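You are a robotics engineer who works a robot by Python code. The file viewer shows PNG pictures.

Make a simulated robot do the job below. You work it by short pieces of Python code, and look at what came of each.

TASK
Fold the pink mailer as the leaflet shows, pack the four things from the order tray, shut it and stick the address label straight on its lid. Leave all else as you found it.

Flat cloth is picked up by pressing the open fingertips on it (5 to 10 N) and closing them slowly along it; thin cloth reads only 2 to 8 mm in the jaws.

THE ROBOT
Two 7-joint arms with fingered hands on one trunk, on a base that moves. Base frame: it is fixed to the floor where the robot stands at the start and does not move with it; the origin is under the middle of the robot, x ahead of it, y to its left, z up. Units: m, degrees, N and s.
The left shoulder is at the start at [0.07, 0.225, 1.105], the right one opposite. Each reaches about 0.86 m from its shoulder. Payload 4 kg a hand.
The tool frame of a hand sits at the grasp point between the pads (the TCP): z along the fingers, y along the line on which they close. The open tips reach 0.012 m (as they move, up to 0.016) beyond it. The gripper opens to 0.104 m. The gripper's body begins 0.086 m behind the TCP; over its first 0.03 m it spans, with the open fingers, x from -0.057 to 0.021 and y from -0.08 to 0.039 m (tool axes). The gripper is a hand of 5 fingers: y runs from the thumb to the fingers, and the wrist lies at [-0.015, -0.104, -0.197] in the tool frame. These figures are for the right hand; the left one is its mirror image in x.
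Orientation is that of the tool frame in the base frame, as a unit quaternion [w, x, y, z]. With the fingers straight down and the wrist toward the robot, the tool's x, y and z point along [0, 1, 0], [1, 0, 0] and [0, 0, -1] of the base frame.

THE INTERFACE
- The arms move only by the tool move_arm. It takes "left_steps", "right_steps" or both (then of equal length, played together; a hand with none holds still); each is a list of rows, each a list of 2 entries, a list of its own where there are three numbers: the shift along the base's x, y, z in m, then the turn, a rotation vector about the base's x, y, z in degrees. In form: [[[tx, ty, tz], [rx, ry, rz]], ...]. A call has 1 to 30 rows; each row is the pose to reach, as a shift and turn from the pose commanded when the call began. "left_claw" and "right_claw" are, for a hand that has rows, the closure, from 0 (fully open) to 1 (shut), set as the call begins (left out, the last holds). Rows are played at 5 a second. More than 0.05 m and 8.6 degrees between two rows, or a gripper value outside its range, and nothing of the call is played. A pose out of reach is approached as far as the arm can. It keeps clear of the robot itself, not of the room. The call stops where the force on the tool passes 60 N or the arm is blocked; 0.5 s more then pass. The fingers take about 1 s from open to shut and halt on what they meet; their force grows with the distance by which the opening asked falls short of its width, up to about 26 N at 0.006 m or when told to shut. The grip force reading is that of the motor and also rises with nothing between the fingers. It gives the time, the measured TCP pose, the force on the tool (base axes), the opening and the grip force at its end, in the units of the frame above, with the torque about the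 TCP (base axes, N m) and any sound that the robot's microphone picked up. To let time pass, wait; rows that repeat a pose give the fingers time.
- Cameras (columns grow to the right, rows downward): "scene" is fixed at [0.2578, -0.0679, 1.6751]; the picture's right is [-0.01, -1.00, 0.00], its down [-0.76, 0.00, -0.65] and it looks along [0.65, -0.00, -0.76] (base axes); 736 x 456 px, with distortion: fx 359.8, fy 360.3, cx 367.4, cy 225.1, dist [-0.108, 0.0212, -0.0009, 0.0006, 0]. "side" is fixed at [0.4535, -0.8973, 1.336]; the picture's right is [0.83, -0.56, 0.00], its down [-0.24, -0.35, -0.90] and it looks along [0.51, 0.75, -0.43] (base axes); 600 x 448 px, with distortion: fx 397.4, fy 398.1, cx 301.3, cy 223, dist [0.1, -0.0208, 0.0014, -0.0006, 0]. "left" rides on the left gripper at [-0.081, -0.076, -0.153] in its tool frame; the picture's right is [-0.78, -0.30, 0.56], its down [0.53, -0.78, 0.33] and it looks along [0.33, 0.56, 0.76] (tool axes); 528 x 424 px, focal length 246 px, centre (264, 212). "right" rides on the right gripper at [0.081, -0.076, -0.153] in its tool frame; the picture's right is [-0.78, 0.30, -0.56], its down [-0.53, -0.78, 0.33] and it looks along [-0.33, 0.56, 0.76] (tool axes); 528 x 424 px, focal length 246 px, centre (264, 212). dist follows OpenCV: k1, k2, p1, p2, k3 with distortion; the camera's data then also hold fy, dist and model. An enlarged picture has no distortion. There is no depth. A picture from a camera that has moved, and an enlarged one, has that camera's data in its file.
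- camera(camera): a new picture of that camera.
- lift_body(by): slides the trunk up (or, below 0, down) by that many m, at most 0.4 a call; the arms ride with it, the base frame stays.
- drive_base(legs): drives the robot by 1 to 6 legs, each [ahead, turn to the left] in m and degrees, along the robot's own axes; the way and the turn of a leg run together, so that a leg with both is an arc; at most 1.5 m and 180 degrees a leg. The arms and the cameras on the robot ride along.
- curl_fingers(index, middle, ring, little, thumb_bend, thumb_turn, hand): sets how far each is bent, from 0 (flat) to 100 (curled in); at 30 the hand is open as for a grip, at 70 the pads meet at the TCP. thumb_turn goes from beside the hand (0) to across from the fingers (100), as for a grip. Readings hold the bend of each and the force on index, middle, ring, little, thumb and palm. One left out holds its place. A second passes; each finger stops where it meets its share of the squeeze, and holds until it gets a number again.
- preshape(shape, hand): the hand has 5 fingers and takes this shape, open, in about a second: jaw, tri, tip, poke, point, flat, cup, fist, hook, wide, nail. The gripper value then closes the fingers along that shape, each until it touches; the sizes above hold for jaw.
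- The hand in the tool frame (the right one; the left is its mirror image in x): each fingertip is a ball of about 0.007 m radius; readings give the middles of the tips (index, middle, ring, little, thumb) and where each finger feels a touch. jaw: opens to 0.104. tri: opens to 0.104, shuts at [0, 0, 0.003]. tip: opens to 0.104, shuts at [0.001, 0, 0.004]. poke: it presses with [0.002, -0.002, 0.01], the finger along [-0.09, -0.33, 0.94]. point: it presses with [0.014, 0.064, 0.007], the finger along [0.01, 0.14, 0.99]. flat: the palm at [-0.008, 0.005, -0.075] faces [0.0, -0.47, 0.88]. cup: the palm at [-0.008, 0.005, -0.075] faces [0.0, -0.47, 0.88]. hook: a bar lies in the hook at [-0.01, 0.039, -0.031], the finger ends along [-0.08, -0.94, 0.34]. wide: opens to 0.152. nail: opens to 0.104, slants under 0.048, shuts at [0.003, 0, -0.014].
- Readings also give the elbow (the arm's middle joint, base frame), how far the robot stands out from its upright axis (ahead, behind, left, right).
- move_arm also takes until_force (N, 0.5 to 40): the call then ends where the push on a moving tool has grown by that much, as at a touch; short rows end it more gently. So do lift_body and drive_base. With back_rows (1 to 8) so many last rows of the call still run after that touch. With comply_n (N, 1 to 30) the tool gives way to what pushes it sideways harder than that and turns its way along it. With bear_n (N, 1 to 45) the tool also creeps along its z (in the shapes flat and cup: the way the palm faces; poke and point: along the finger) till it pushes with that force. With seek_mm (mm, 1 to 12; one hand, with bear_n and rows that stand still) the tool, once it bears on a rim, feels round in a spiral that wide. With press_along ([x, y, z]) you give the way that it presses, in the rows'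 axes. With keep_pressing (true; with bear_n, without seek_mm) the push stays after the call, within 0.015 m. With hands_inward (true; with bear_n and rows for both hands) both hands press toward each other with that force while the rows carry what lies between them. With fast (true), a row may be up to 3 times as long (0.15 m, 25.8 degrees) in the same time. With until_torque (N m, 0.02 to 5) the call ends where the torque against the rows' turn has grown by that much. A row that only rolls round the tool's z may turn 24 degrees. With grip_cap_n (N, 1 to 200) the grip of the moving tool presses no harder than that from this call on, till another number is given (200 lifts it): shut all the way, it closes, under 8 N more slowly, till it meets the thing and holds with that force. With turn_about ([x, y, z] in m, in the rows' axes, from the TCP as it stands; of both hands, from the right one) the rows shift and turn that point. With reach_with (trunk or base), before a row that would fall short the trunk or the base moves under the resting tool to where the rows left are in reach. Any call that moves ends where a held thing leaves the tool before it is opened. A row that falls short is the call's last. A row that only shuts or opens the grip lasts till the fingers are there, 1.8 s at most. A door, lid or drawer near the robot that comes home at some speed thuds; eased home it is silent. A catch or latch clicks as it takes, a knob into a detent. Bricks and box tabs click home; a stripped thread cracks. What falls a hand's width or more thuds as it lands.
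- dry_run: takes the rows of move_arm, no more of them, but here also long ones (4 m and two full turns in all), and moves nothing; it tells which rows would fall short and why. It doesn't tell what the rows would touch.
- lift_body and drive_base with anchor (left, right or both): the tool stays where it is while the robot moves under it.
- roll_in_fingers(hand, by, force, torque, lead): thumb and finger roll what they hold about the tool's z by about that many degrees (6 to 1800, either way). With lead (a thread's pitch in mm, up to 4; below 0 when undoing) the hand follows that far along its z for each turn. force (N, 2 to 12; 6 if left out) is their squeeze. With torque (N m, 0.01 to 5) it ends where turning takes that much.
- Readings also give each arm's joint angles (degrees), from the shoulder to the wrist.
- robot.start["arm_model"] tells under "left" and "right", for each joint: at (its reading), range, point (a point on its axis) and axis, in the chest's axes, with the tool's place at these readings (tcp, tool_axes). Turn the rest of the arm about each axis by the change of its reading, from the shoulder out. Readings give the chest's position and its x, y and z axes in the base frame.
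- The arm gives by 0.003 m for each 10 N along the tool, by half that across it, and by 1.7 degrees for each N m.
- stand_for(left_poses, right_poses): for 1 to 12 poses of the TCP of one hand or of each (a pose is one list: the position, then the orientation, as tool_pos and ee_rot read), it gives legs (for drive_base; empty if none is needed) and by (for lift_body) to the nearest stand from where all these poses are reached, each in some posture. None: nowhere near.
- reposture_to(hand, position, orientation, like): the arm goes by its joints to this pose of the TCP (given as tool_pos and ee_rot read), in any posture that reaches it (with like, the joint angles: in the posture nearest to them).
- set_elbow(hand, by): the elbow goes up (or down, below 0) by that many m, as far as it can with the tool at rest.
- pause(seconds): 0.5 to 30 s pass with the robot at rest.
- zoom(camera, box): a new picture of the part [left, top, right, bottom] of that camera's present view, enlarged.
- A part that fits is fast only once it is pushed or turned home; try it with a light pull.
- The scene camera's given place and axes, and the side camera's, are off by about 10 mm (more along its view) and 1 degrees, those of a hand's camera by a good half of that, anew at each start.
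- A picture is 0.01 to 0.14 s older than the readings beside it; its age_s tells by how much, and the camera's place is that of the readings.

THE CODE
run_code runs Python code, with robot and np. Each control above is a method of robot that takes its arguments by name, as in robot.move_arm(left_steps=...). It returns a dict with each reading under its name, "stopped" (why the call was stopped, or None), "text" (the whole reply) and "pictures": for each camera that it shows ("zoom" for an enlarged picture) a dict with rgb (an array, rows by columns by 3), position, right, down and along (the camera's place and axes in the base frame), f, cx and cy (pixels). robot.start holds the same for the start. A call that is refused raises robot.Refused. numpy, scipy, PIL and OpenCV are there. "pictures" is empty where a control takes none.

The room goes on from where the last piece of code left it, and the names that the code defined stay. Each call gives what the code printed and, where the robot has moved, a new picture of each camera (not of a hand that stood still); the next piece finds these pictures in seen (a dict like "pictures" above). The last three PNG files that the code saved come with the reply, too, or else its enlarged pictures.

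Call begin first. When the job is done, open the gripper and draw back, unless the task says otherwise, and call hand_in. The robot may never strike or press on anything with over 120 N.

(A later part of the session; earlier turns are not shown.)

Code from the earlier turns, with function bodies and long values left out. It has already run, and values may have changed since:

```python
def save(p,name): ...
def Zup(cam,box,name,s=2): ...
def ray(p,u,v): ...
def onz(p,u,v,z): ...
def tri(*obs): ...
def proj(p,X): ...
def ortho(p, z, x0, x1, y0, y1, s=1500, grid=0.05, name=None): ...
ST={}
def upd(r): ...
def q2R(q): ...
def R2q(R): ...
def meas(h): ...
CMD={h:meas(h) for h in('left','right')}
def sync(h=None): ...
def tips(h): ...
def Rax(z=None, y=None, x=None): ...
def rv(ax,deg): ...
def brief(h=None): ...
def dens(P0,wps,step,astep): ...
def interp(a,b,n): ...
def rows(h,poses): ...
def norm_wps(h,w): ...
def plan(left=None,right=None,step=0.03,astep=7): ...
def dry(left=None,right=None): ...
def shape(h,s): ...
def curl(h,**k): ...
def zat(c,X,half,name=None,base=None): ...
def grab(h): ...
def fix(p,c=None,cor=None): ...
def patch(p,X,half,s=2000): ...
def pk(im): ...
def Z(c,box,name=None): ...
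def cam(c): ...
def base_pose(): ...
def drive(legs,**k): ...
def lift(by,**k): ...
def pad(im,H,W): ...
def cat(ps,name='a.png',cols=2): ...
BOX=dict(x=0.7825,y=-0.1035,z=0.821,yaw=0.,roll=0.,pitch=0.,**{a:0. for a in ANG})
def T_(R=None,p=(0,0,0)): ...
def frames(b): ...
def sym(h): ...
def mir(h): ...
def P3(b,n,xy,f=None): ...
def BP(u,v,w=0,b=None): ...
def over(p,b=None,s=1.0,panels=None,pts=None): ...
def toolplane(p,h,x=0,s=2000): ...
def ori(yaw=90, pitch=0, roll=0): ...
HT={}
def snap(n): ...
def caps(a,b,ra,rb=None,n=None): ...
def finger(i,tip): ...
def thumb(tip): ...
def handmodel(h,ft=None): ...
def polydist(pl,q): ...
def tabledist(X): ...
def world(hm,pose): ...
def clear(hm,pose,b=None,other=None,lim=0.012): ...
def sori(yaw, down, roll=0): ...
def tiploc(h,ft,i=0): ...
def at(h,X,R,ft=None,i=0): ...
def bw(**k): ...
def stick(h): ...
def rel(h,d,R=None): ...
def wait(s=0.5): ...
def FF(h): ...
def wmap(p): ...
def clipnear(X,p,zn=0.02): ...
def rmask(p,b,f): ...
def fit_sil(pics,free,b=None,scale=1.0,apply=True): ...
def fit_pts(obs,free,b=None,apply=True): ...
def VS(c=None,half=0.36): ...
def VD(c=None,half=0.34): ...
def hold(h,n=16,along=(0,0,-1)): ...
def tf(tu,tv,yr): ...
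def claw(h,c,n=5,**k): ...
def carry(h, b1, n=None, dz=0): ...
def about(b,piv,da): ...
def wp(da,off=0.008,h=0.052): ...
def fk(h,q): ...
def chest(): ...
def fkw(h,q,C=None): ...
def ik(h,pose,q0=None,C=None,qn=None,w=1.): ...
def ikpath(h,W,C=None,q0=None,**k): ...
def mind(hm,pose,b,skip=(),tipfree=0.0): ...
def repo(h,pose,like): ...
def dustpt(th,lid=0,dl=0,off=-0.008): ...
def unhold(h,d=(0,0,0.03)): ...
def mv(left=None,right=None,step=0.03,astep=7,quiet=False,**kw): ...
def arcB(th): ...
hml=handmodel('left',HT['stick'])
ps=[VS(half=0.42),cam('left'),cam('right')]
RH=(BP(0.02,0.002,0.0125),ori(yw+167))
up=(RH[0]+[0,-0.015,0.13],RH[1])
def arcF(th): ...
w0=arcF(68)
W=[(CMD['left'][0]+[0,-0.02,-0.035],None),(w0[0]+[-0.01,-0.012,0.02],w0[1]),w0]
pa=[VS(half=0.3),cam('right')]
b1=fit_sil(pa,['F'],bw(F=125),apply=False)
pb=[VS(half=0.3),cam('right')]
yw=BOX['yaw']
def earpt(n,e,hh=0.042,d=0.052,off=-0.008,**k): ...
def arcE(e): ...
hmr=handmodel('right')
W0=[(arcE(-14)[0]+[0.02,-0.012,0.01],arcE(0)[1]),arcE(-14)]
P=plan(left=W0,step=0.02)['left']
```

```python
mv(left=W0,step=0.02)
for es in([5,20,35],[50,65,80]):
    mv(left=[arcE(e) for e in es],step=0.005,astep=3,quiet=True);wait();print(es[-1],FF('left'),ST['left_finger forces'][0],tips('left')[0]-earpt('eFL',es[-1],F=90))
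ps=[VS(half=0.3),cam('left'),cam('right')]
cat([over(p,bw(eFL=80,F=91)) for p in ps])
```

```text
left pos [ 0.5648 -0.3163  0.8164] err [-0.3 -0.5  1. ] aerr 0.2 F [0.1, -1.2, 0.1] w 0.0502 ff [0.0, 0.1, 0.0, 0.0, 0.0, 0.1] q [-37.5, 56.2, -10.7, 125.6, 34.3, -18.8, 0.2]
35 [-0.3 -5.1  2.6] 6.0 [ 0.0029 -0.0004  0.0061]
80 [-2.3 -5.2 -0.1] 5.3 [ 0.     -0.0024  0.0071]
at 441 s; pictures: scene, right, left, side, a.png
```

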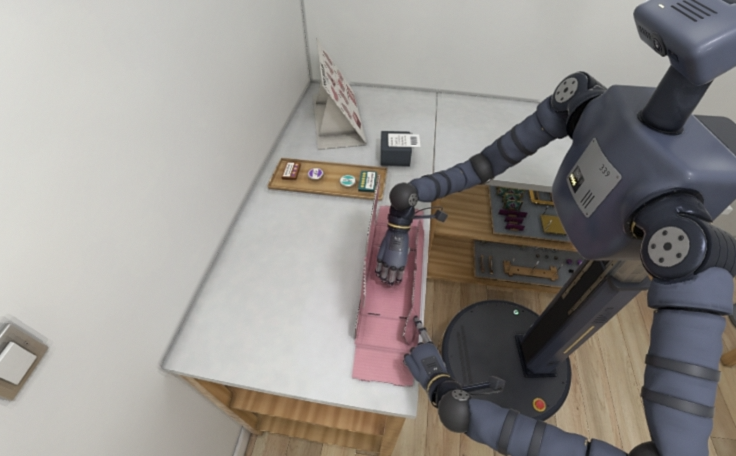

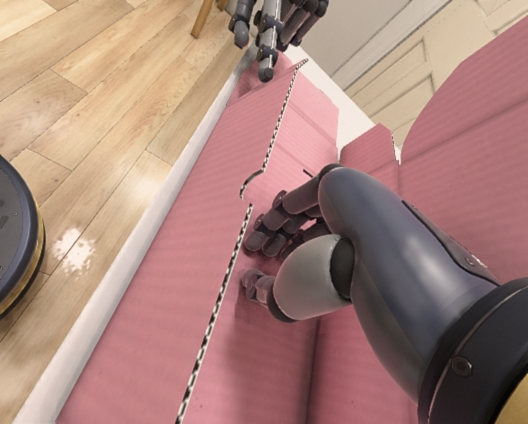

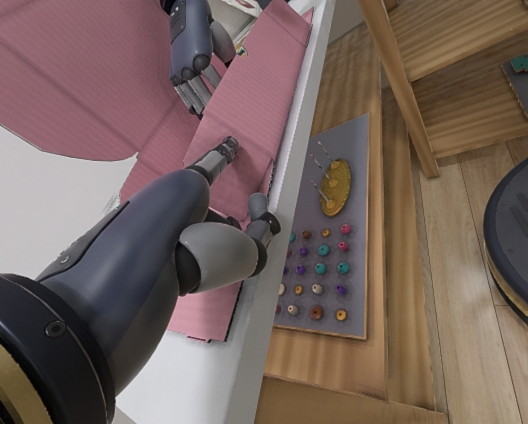

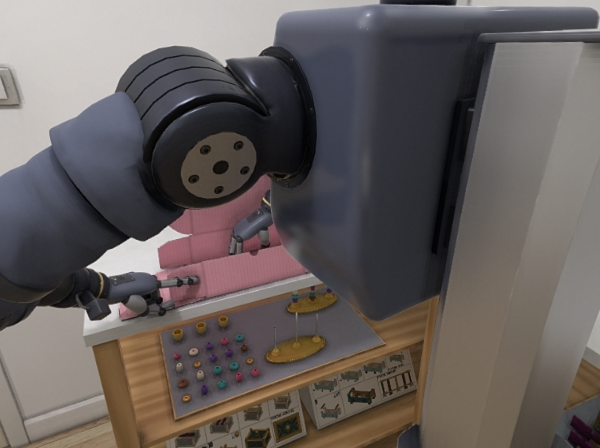

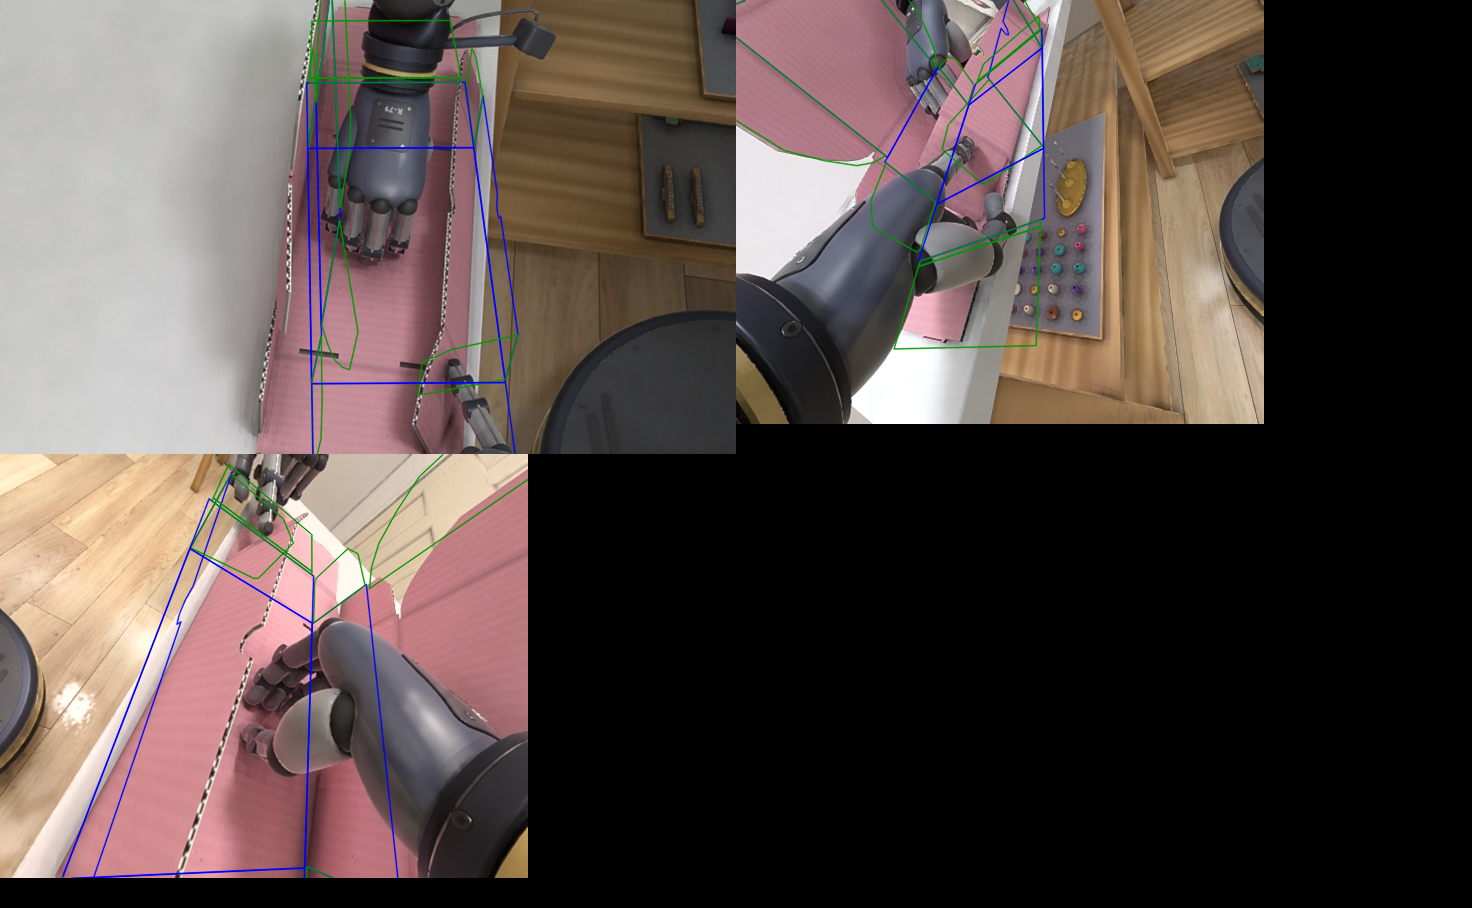

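```python
pz=Z('side',[130,240,250,330],'b.png')
mv(left=rel('left',[-0.012,-0.05,0.0]),step=0.008,quiet=True);wait(1);brief()
ps=[VS(half=0.42),cam('left'),cam('right'),VD()]
fit_sil(ps,['x','y','yaw'],bw(y=-0.14,yaw=-6));fit_sil(ps,['x','y','yaw','F','B','eFL'])
cat([over(p) for p in ps]);Z('side',[130,240,250,330],'c.png');
```

```text
left pos [ 0.56   -0.2489  0.815 ] err [-1.2  1.2 -0.4] aerr 0.3 F [-0.1, 0.5, 0.6] w 0.0506 ff [0.0, 0.0, 0.1, 0.1, 0.0, 0.0] q [12.9, 67.2, -49.2, 103.6, 116.1, -33.7, -79.4]
right pos [ 0.8095 -0.1536  0.8346] err [ 0.9  0.8 -1.3] aerr 0.5 F [2.1, 3.3, 15.7] w 0.0194 ff [4.2, 0.1, 0.0, 0.0, 11.5, 0.0] q [27.3, 14.7, -37.9, 90.1, 52.1, -74.3, -41.5]
fit {'x': 0.803, 'y': -0.142, 'yaw': -9.1}
fit {'x': 0.8015, 'y': -0.1425, 'yaw': -9.0, 'F': 94.0, 'B': 94.0, 'eFL': 9.5}
at 444 s; pictures: scene, left, side, b.png, a.png, c.png
```

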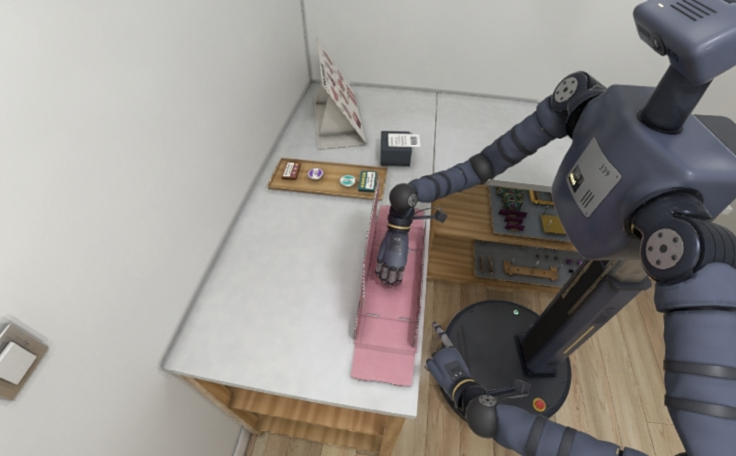

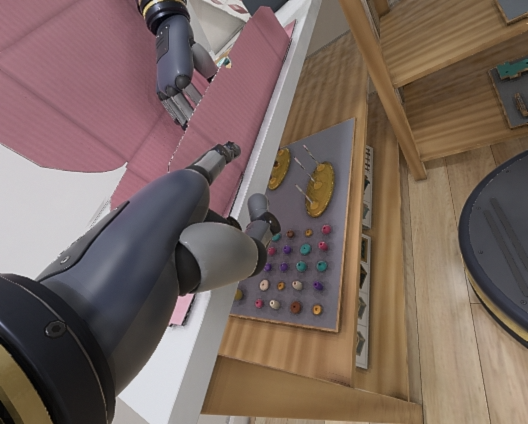

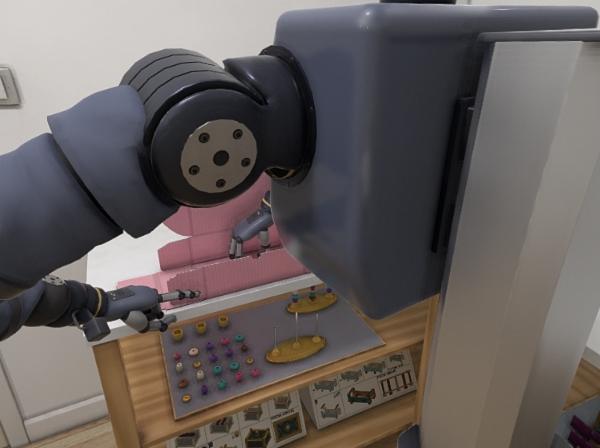

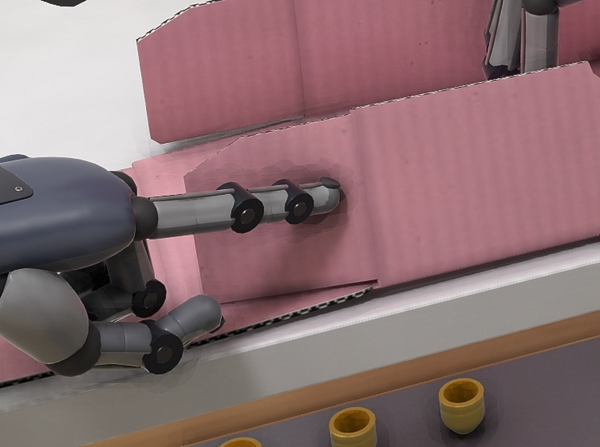

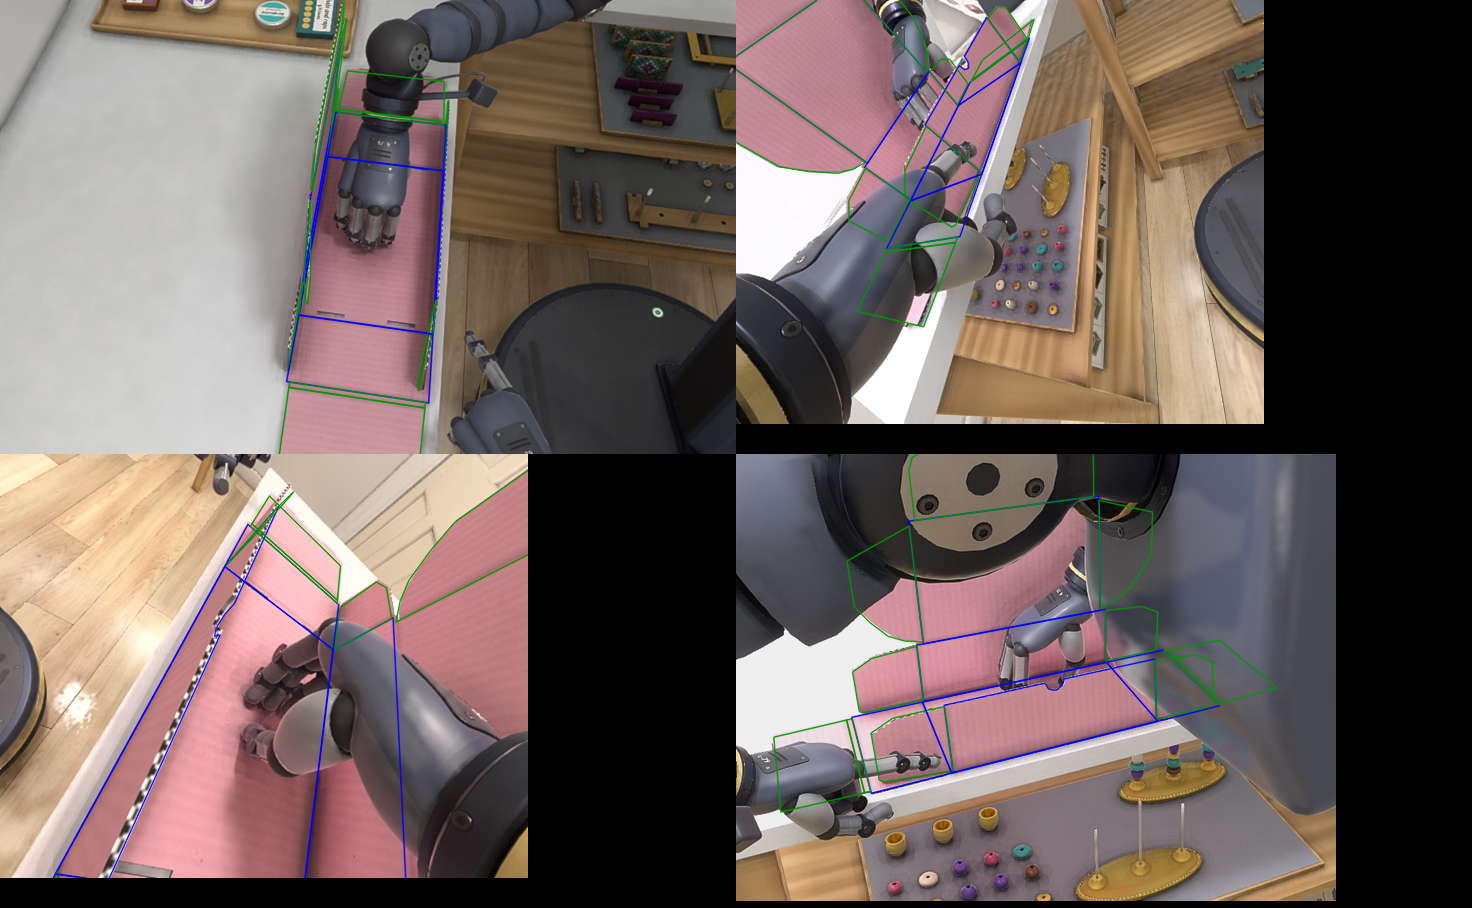

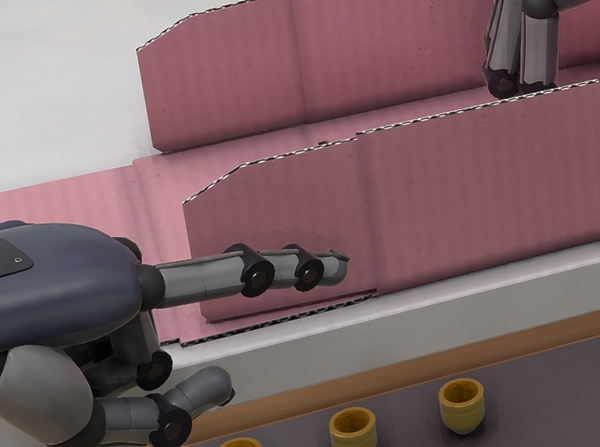

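```python
def hsk(h,yaw,down,b=None):
    # handshake pose: tool z heads inward along the box (turned by yaw), 'down' below level; tool y toward the back
    b=b or BOX;g=1 if h=='left' else -1
    return rv('z',b['yaw']+g*yaw)*Rax(z=[g*np.cos(np.radians(down)),0,-np.sin(np.radians(down))],y=[0,1,0])
hmP={h:handmodel(h,HT['point']) for h in('left','right')}
def arcE(h,n,e,ya,dn,hh=0.03,d=0.056): return at(h,earpt(n,e,hh,d,F=90,B=90),hsk(h,ya,dn),HT['point'])
for n,yas in(('eFL',(10,-25)),('eBL',(0,10))):
    for e in(-12,0,30,60,90,118):
        w=arcE('left',n,e,np.interp(e,[0,118],yas),52);print(n,e,clear(hmP['left'],w,bw(**{n:max(e,0)},F=90,B=90)))
    ikpath('left',[arcE('left',n,e,np.interp(e,[0,118],yas),52) for e in(0,60,118)],q0=ST['left_joint angles'])
hmr=handmodel('right');yw=BOX['yaw']
for v in(-0.055,-0.058,-0.061):print(v,clear(hmr,(BP(0.01,v,0.014),ori(yw+180)),bw(F=90,B=90)))
for v in(0.012,0.016,0.02):print(v,clear(hmr,(BP(0.01,v,0.014),ori(yw+178)),bw(F=90,B=90,Lid=0)))
```

```text
eFL -12 {'eFL': 'index 11'}
eFL 0 {'eFL': 'index -0'}
eFL 30 {'eFL': 'index 0'}
eFL 60 {'eFL': 'index 0'}
eFL 90 {'eFL': 'index 0'}
eFL 118 {'eFL': 'index 0'}
left [  53.   73. -109.  122.  150.   24.  -35.] err 0.0 margin 14 elbow [ 0.26 -0.47  1.18]
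left [  58.   66. -103.  107.   95.   -5.   16.] err 0.0 margin 37 elbow [ 0.28 -0.44  1.17]
left [ 46.  57. -81.  97. 113. -28. -14.] err 0.0 margin 47 elbow [ 0.3  -0.42  1.12]
eBL -12 {'eBL': 'thumb 5'}
eBL 0 {'eBL': 'index -4'}
eBL 30 {'eBL': 'index 0'}
eBL 60 {'eBL': 'index -0', 'eFL': 'thumb 2'}
eBL 90 {'eBL': 'index 0', 'eFL': 'thumb -10'}
eBL 118 {'F': 'thumb -1', 'eBL': 'index -0', 'eFL': 'thumb -6'}
left [ 22.  43. -38.  89.  75. -38.  17.] err 0.0 margin 55 elbow [ 0.35 -0.46  1.03]
left [ 11.  47. -36. 104.  54. -34.  39.] err 0.0 margin 40 elbow [ 0.34 -0.5   1.03]
left [  8.  39. -37. 110.  31. -40.  58.] err 0.0 margin 34 elbow [ 0.37 -0.51  1.  ]
-0.055 {'base': 'thumb 3', 'F': 'index 4', 'table': 'thumb 5'}
-0.058 {'base': 'thumb 3', 'F': 'index 1', 'table': 'thumb 5'}
-0.061 {'base': 'thumb 3', 'F': 'index -2', 'table': 'thumb 5'}
0.012 {'base': 'thumb 3', 'B': 'little 10', 'Lid': 'palm 7', 'table': 'thumb 5'}
0.016 {'base': 'thumb 3', 'B': 'little 6', 'Lid': 'palm 3', 'DR': 'cuff 10', 'table': 'thumb 5'}
0.02 {'base': 'thumb 3', 'B': 'little 2', 'Lid': 'palm -1', 'Tuck': 'cuff 11', 'DR': 'cuff 6', 'table': 'thumb 5'}
at 444 s; pictures: none, as the robot has not moved
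```

```python
for ye in(-30,-45,-60):
  for e in(0,30,60,90,118):
    w=arcE('left','eBL',e,np.interp(e,[0,118],(-8,ye)),52,0.033);print(ye,e,clear(hmP['left'],w,bw(eBL=e,F=94,B=90)),clear(hmP['left'],w,bw(eBL=e,F=90,B=90,eFL=88)).get('eFL'))
  ikpath('left',[arcE('left','eBL',e,np.interp(e,[0,118],(-8,ye)),52,0.033) for e in(-15,60,118)],q0=ST['left_joint angles'],qn=[10,50,-20,80,80,-50,-20])
```

```text
-30 0 {'eBL': 'index -2'} None
-30 30 {'eBL': 'index 0'} None
-30 60 {'eBL': 'index -0'} None
-30 90 {'eBL': 'index -0'} None
-30 118 {'eBL': 'index -0'} thumb 2
left [ 30.  42. -42.  80.  88. -44.   0.] err 0.0 margin 64 elbow [ 0.36 -0.42  1.04]
left [ 23.  45. -37.  86.  94. -51. -10.] err 0.0 margin 58 elbow [ 0.34 -0.45  1.04]
left [ 27.  38. -38.  83.  91. -60. -16.] err 0.0 margin 55 elbow [ 0.38 -0.43  1.03]
-45 0 {'eBL': 'index -2'} None
-45 30 {'eBL': 'index 0'} None
-45 60 {'eBL': 'index -0'} None
-45 90 {'eBL': 'index 0'} None
-45 118 {'eBL': 'index -0'} thumb 11
left [ 30.  42. -42.  80.  88. -44.   0.] err 0.0 margin 64 elbow [ 0.36 -0.42  1.04]
left [ 28.  43. -39.  79.  99. -58. -20.] err 0.0 margin 57 elbow [ 0.35 -0.43  1.05]
left [ 38.  33. -43.  67.  99. -73. -33.] err 0.0 margin 42 elbow [ 0.4  -0.38  1.04]
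-60 0 {'eBL': 'index -2'} None
-60 30 {'eBL': 'index 0'} None
-60 60 {'eBL': 'index -0'} None
-60 90 {'eBL': 'index -0'} None
-60 118 {'DL': 'palm 7', 'eBL': 'index -0'} None
left [ 30.  42. -42.  80.  88. -44.   0.] err 0.0 margin 64 elbow [ 0.36 -0.42  1.04]
left [ 34.  40. -42.  71. 102. -66. -29.] err 0.0 margin 49 elbow [ 0.37 -0.41  1.05]
left [ 47.  23. -42.  47.  94. -89. -49.] err 0.0 margin 26 elbow [ 0.46 -0.33  1.06]
at 444 s; pictures: none, as the robot has not moved
```

```python
def bu(): return rv('z',BOX['yaw']).apply([1,0,0])
def bv(): return rv('z',BOX['yaw']).apply([0,1,0])
unhold('right',[0,0,0.018])
yw=BOX['yaw']
RH=(BP(0.0,-0.053,0.0145),ori(yw+180))
mv(right=[(RH[0]+0.012*bv()+[0,0,0.006],RH[1]),(RH[0]+[0,0,0.003],None)],step=0.01,astep=4)
hold('right',16)
p,R=CMD['right'];dR=rv(bu(),6);c=p-[0,0,0.012]
mv(right=[(c+dR.apply(p-c),dR*R)]+[(None,None)]*4,astep=2,bear_n=16,keep_pressing=True,press_along=[0,0,-1])
ps=[VS(half=0.42),cam('left'),cam('right'),VD()]
fit_sil(ps,['x','y','yaw','F','B','eFL'])
cat([over(p) for p in ps])
```

```text
right pos [ 0.7939 -0.1945  0.839 ] err [0.7 0.4 0.5] aerr 0.1 F [-0.4, 0.4, -0.6] w 0.0213 ff [0.1, 0.1, 0.0, 0.1, 0.0, 0.0] q [24.0, 15.7, -40.4, 97.6, 50.9, -76.2, -38.7]
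right pos [ 0.7927 -0.1962  0.8348] err [0. 0. 0.] aerr 0.0 F [3.0, -1.7, 15.8] w 0.0209 ff [0.9, 0.0, 0.0, 0.0, 14.9, 0.1] q [24.2, 15.4, -40.7, 96.7, 50.6, -75.7, -39.0]
right pos [ 0.7914 -0.1946  0.8356] err [0. 0. 0.] aerr 0.0 F [0.4, 0.2, 16.5] w 0.0228 ff [11.4, 0.0, 0.1, 0.1, 4.8, 0.0] q [21.7, 16.7, -41.8, 100.9, 45.9, -71.6, -39.4]
fit {'x': 0.802, 'y': -0.1425, 'yaw': -9.0, 'F': 88.0, 'B': 94.2, 'eFL': 2.5}
at 451 s; pictures: scene, right, side, a.png
```

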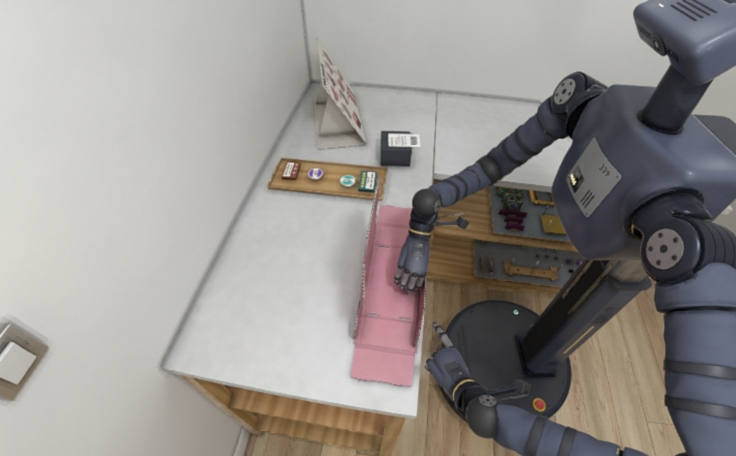

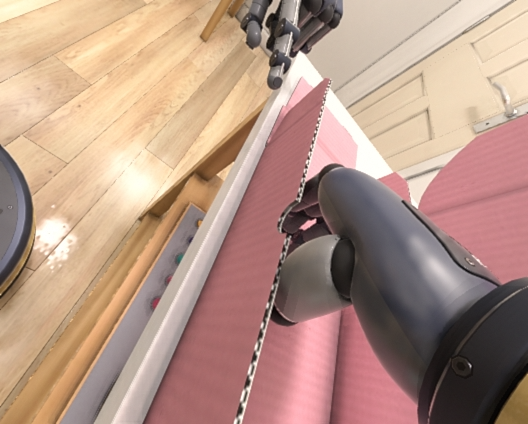

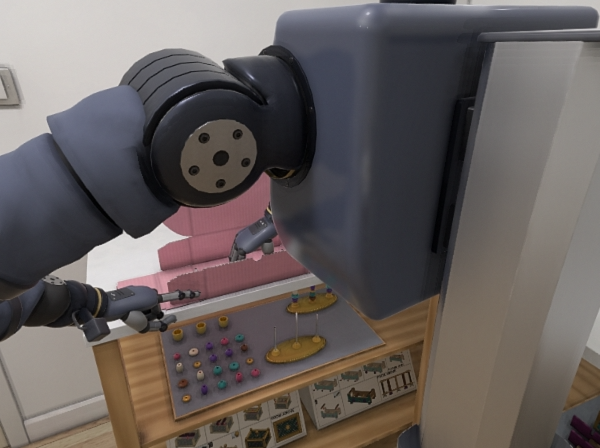

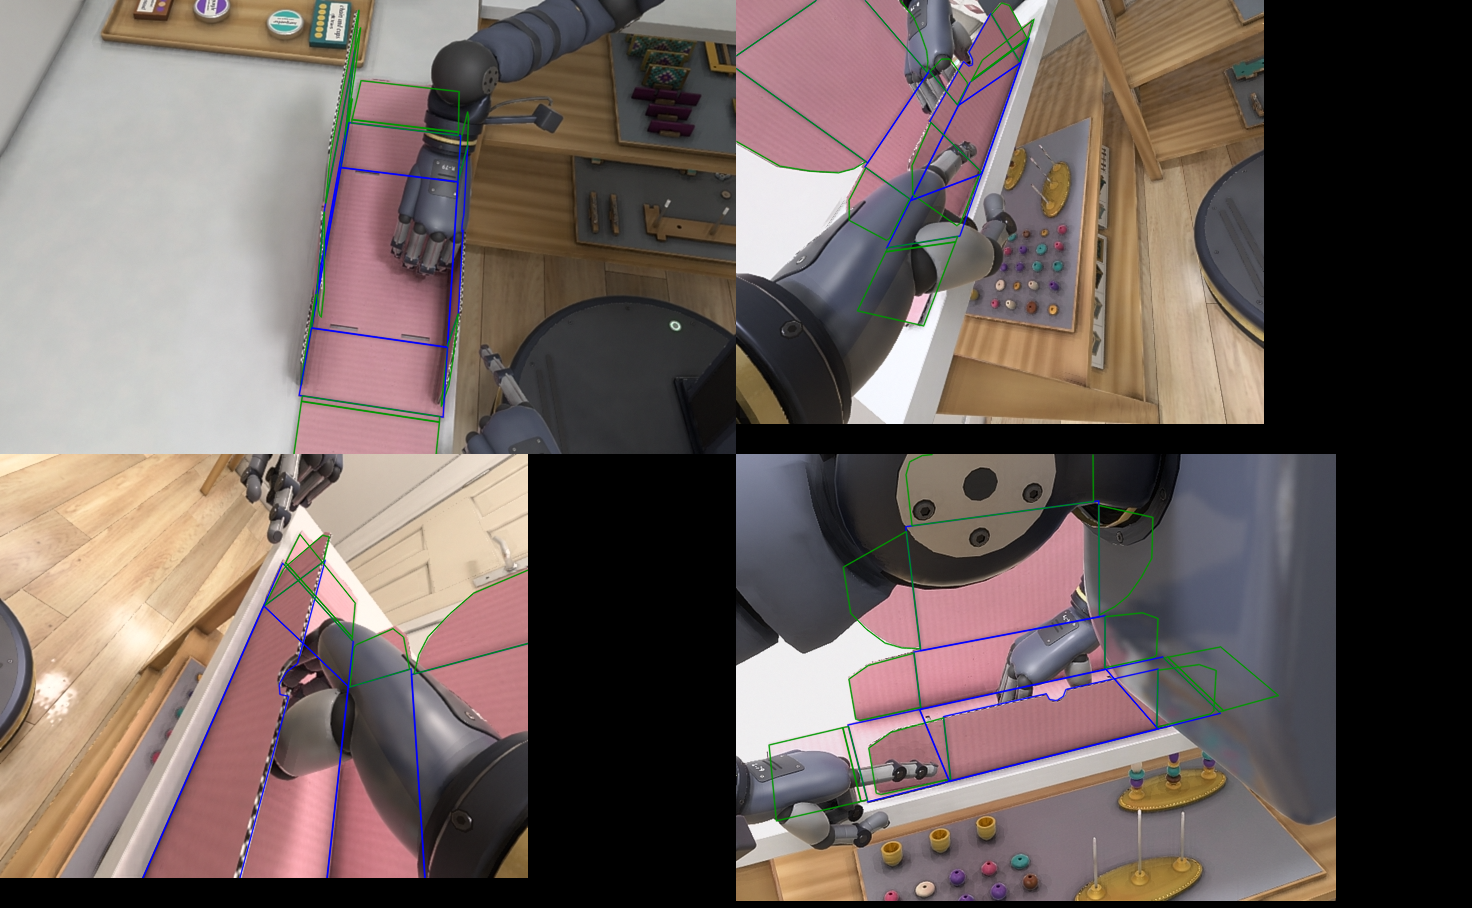

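```python
yw=BOX['yaw']
def arcS(e): return at('left',earpt('eFL',e,0.036,0.056,F=88.5),sori(yw+np.interp(e,[0,118],[55,5]),32),HT['stick'])
W0=[(arcS(-12)[0]+[0.0,-0.015,0.01],arcS(0)[1]),arcS(-8)]
P=plan(left=W0,step=0.02)['left'];print([clear(hml,w) for w in P],[clear(hml,arcS(e),bw(eFL=e)) for e in(60,118)])
mv(left=W0,step=0.02)
def sweep(h,fn,angs,lim=3.5,step=0.005):
    for a in angs:
        mv(**{h:fn(a)},step=step,astep=3,quiet=True);wait();f=ST[h+'_finger forces'];print(a,FF(h),f[0],end=' | ')
        if max(f)>lim: print('too hard');return False
    print();return True
ok=sweep('left',arcS,[8,20,32,45,60,75,90])
ps=[VS(half=0.3),cam('left'),cam('right'),VD(half=0.25)]
cat([over(p,bw(eFL=90)) for p in ps])
```

```text
[{}, {}, {}, {}, {}, {}, {'eFL': 'index 10'}] [{'eFL': 'index -0'}, {'eFL': 'index 0'}]
left pos [ 0.5481 -0.2654  0.8185] err [0.1 0.4 0.2] aerr 0.4 F [0.7, 0.3, 0.0] w 0.0506 ff [0.1, 0.1, 0.1, 0.0, 0.0, 0.0] q [-0.1, 72.7, -44.5, 119.1, 42.6, -18.1, 8.0]
8 [0.6 0.  0. ] 0.2 | 20 [-1.3 -0.7 -0.1] 0.8 | 32 [ 0.3 -0.2 -0.1] 0.5 | 45 [-0.9 -0.1  0.2] 1.0 | 60 [-1.1 -0.6  0.1] 1.1 | 75 [-0.9 -0.5 -0.6] 0.6 | 90 [-0.8  0.8 -0.4] 0.8 |
at 470 s; pictures: scene, left, side, a.png
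```

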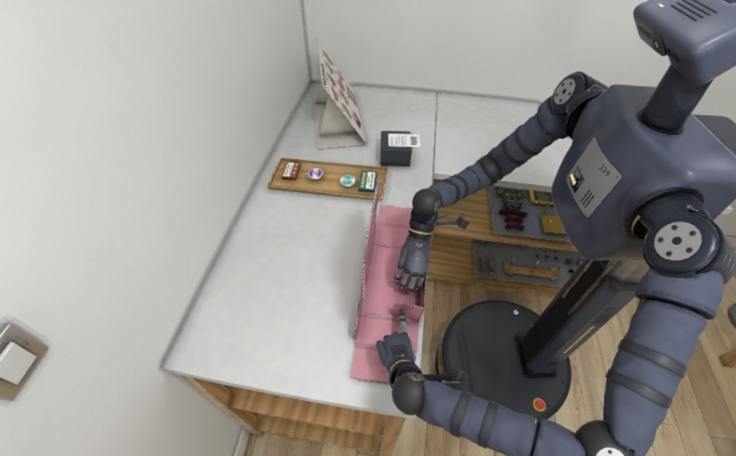

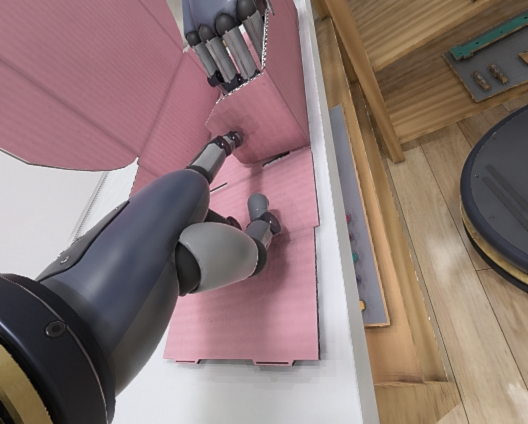

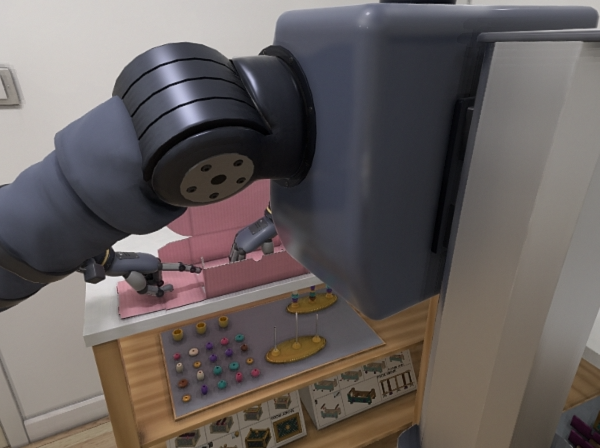

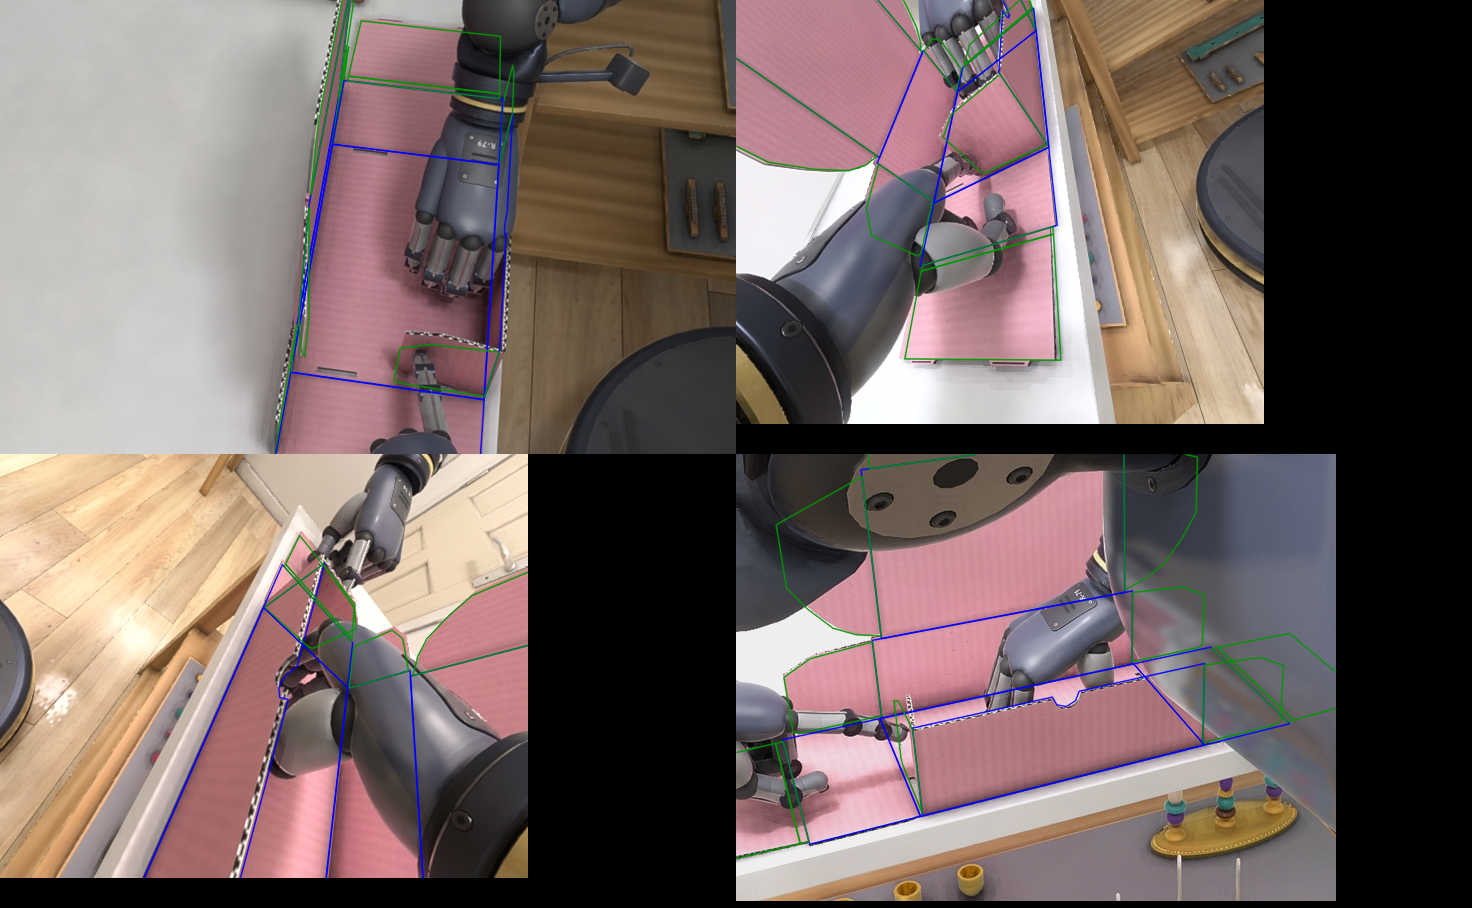

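```python
b=fit_pts([(ps[0],'eFL',(-0.059,0.072),(402,347)),(ps[0],'eFL',(-0.0715,0.05),(432,336)),(ps[3],'eFL',(-0.059,0.072),(173,242))],['eFL'],bw(eFL=95),apply=False)
print(tips('left')[0]-earpt('eFL',90,0.036,0.056,F=88.5))
ok=sweep('left',arcS,[102,114])
pa=[VS(half=0.2),VD(half=0.2)]
mv(left=[arcS(e) for e in(100,85,70,60)],step=0.006,quiet=True);wait(1)
pb=[VS(half=0.2),VD(half=0.2)]
cat([over(p,bw(eFL=118),panels=['eFL','base','F']) for p in pa]+[over(p,bw(eFL=88),panels=['eFL','base','F']) for p in pb])
```

```text
fit {'eFL': 96.1} res mm [-0.6 -6.6 -0.3  1.4 -4.3  2. ]
[ 0.0059 -0.007   0.0126]
102 [-0.9  0.  -0.8] 0.7 | 114 [0.1 0.  1.1] 0.4 |
at 478 s; pictures: scene, left, side, a.png
```

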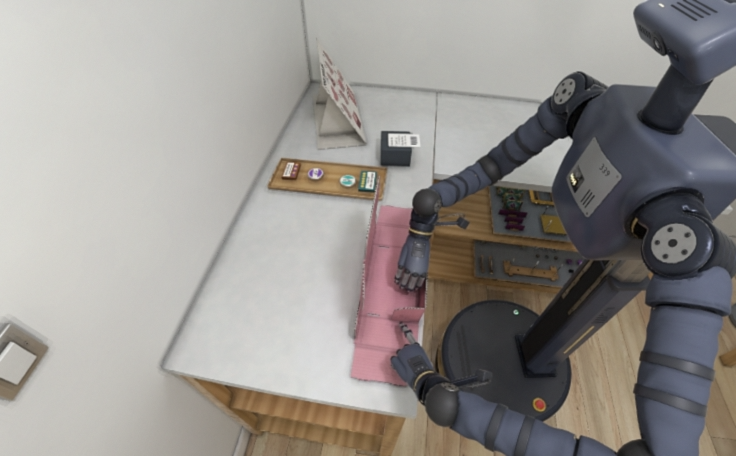

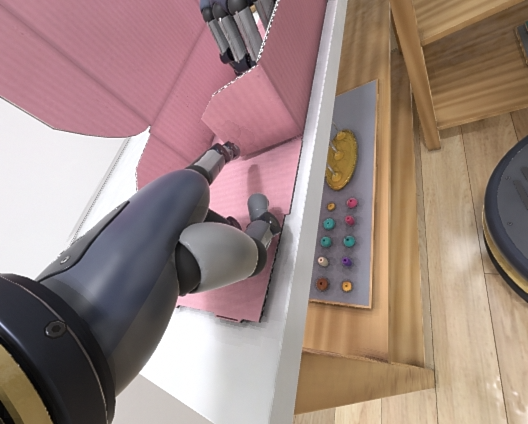

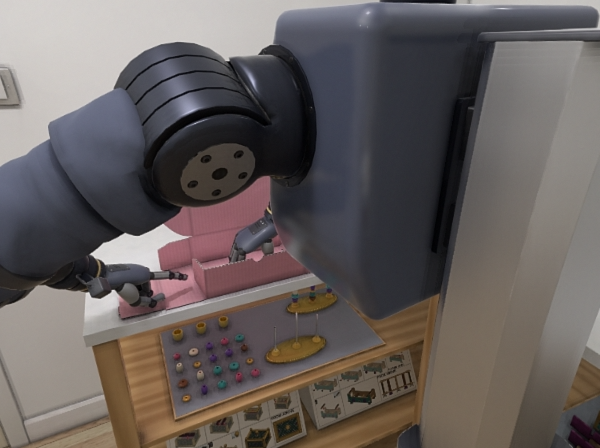

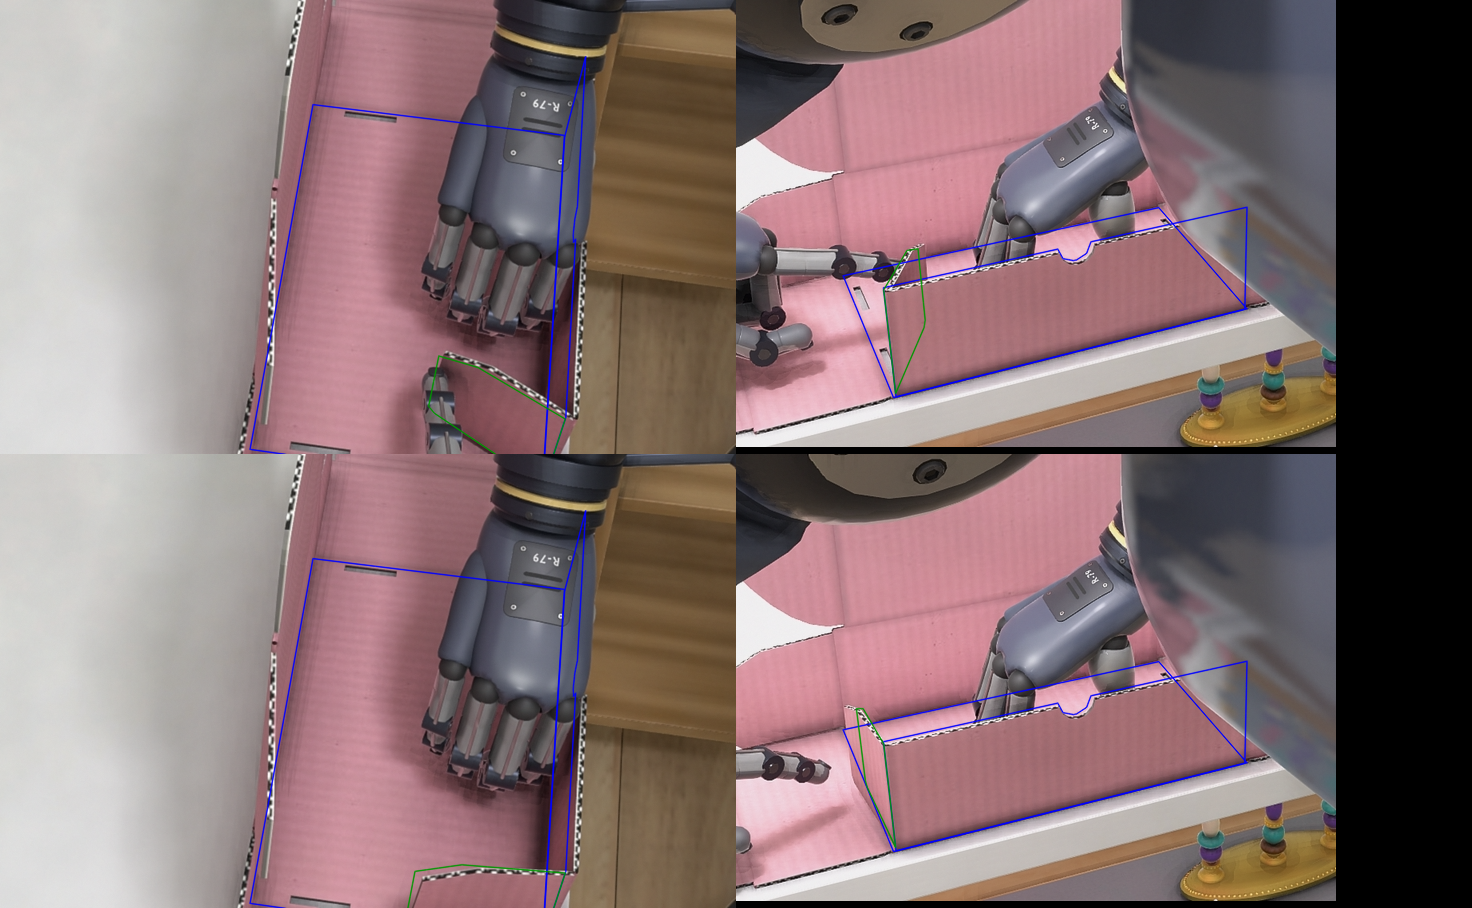

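```python
def arcS2(e): return at('left',earpt('eFL',e,0.04,0.047,F=88.),sori(yw+2,30),HT['stick'])
mv(left=arcS2(68),step=0.008,quiet=True)
mv(left=[arcS2(e) for e in(85,100,112,122)],step=0.004,quiet=True);wait();print(ST['left_finger forces'],tips('left')[0]-earpt('eFL',122,0.04,0.047,F=88))
c=BP(-0.11,0,0.04)
pa=[VS(c,half=0.16),VD(c,half=0.16)]
mv(left=[arcS2(e) for e in(105,88,70,55)],step=0.005,quiet=True);wait(1)
pb=[VS(c,half=0.16),VD(c,half=0.16)]
cat([over(p,bw(eFL=124),panels=['eFL','base','F']) for p in pa]+[over(p,bw(eFL=88),panels=['eFL','base','F']) for p in pb])
```

```text
[1.0, 0.0, 0.0, 0.0, 0.0, 0.1] [-0.0025 -0.0038 -0.0007]
at 487 s; pictures: scene, left, side, a.png
```

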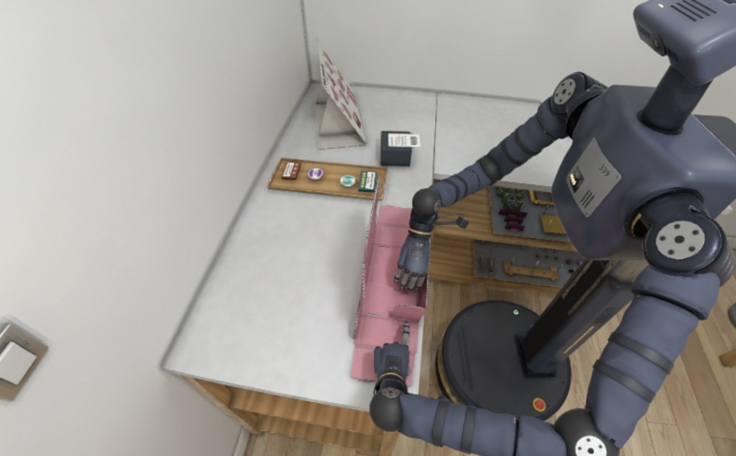

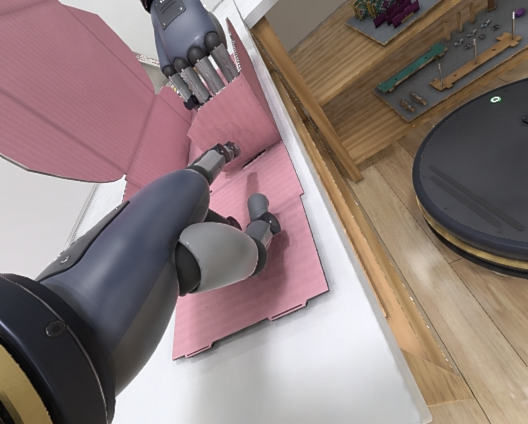

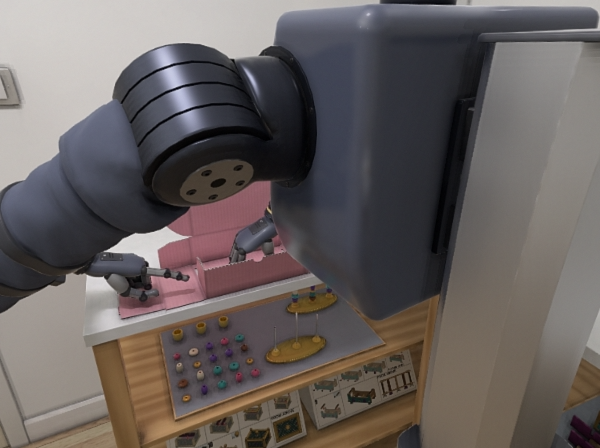

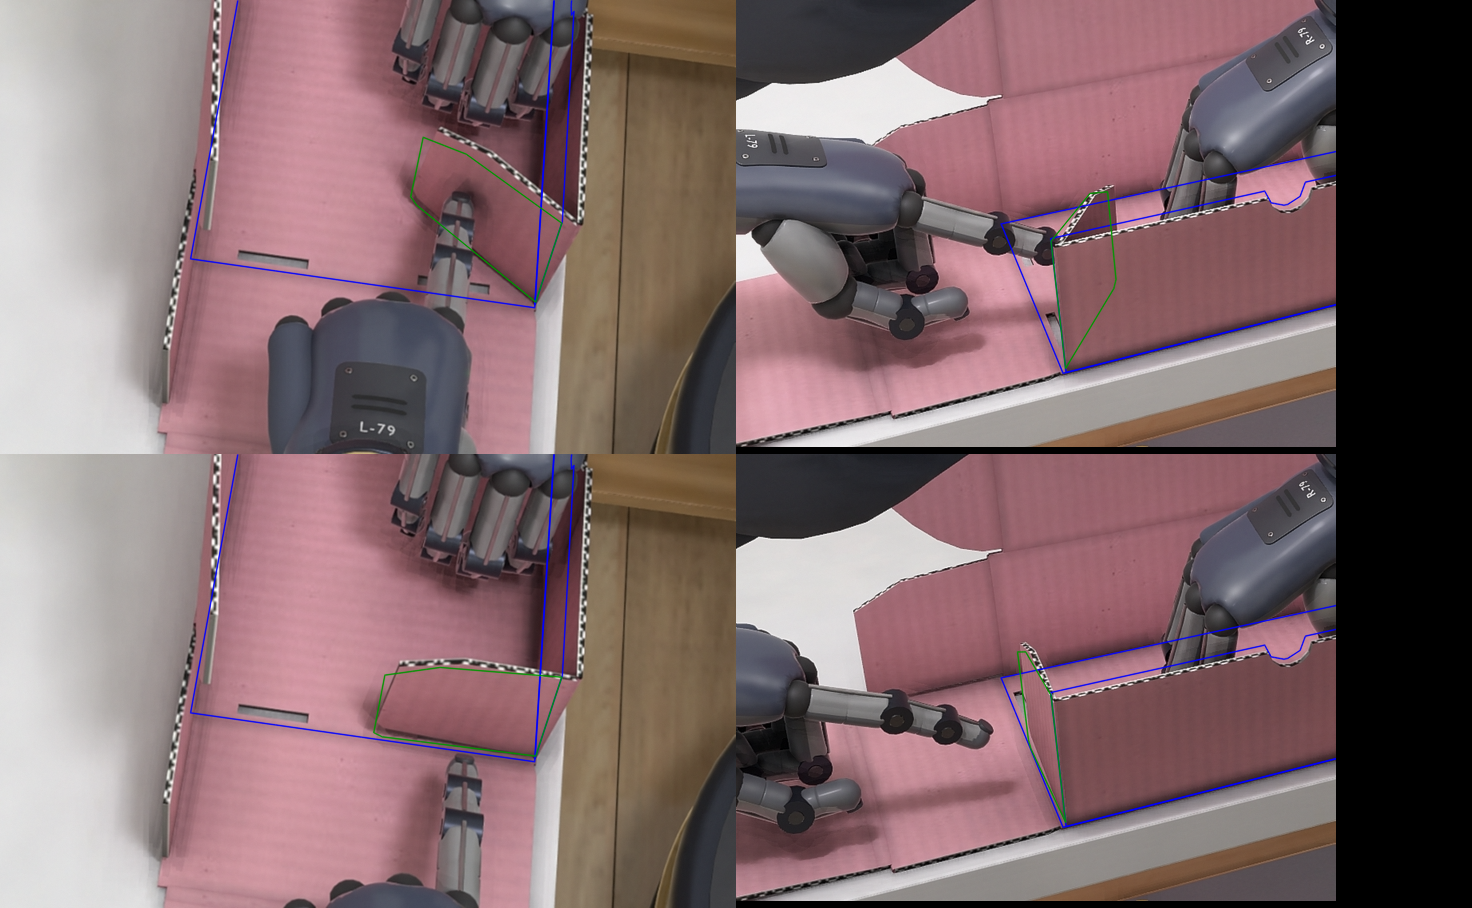

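```python
BOX.update(eFL=90.,F=82.)
mv(left=[rel('left',-0.03*bu()+[0,0,0.02]),rel('left',-0.07*bu()+[0,0,0.09])],quiet=True)
shape('left','point')
unhold('right',[0,0,0.018])
RH=(BP(0.03,0.012,0.0145),ori(yw+178))
mv(right=[(RH[0]-0.012*bv()+[0,0,0.006],RH[1]),(RH[0]+[0,0,0.003],None)],step=0.012,astep=4,quiet=True)
hold('right',16)
def rollhold(h,deg,n=16):
    p,R=CMD[h];dR=rv(bu(),deg);c=p-[0,0,0.012]
    return mv(**{h:[(c+dR.apply(p-c),dR*R)]+[(None,None)]*4},astep=2,bear_n=n,keep_pressing=True,press_along=[0,0,-1])
rollhold('right',-4)
ps=[VS(half=0.42),cam('left'),cam('right'),VD()]
fit_sil(ps,['x','y','yaw','F','B','Lid','eBL'])
cat([over(p) for p in ps])
```

```text
right pos [ 0.835  -0.1357  0.8355] err [0. 0. 0.] aerr 0.0 F [3.3, -2.4, 17.0] w 0.0204 ff [1.1, 0.0, 0.0, 0.0, 15.9, 0.1] q [29.8, 16.9, -37.1, 86.4, 56.7, -74.6, -46.0]
right pos [ 0.8332 -0.1329  0.8357] err [0. 0. 0.] aerr 0.0 F [2.0, -1.3, 16.8] w 0.0203 ff [1.0, 5.7, 0.0, 0.0, 9.7, 0.1] q [31.4, 15.8, -36.6, 82.8, 59.3, -76.5, -46.2]
fit {'x': 0.8005, 'y': -0.1425, 'yaw': -9.2, 'F': 83.8, 'B': 89.2, 'Lid': 0.8, 'eBL': 1.5}
at 497 s; pictures: scene, right, left, side, a.png
```

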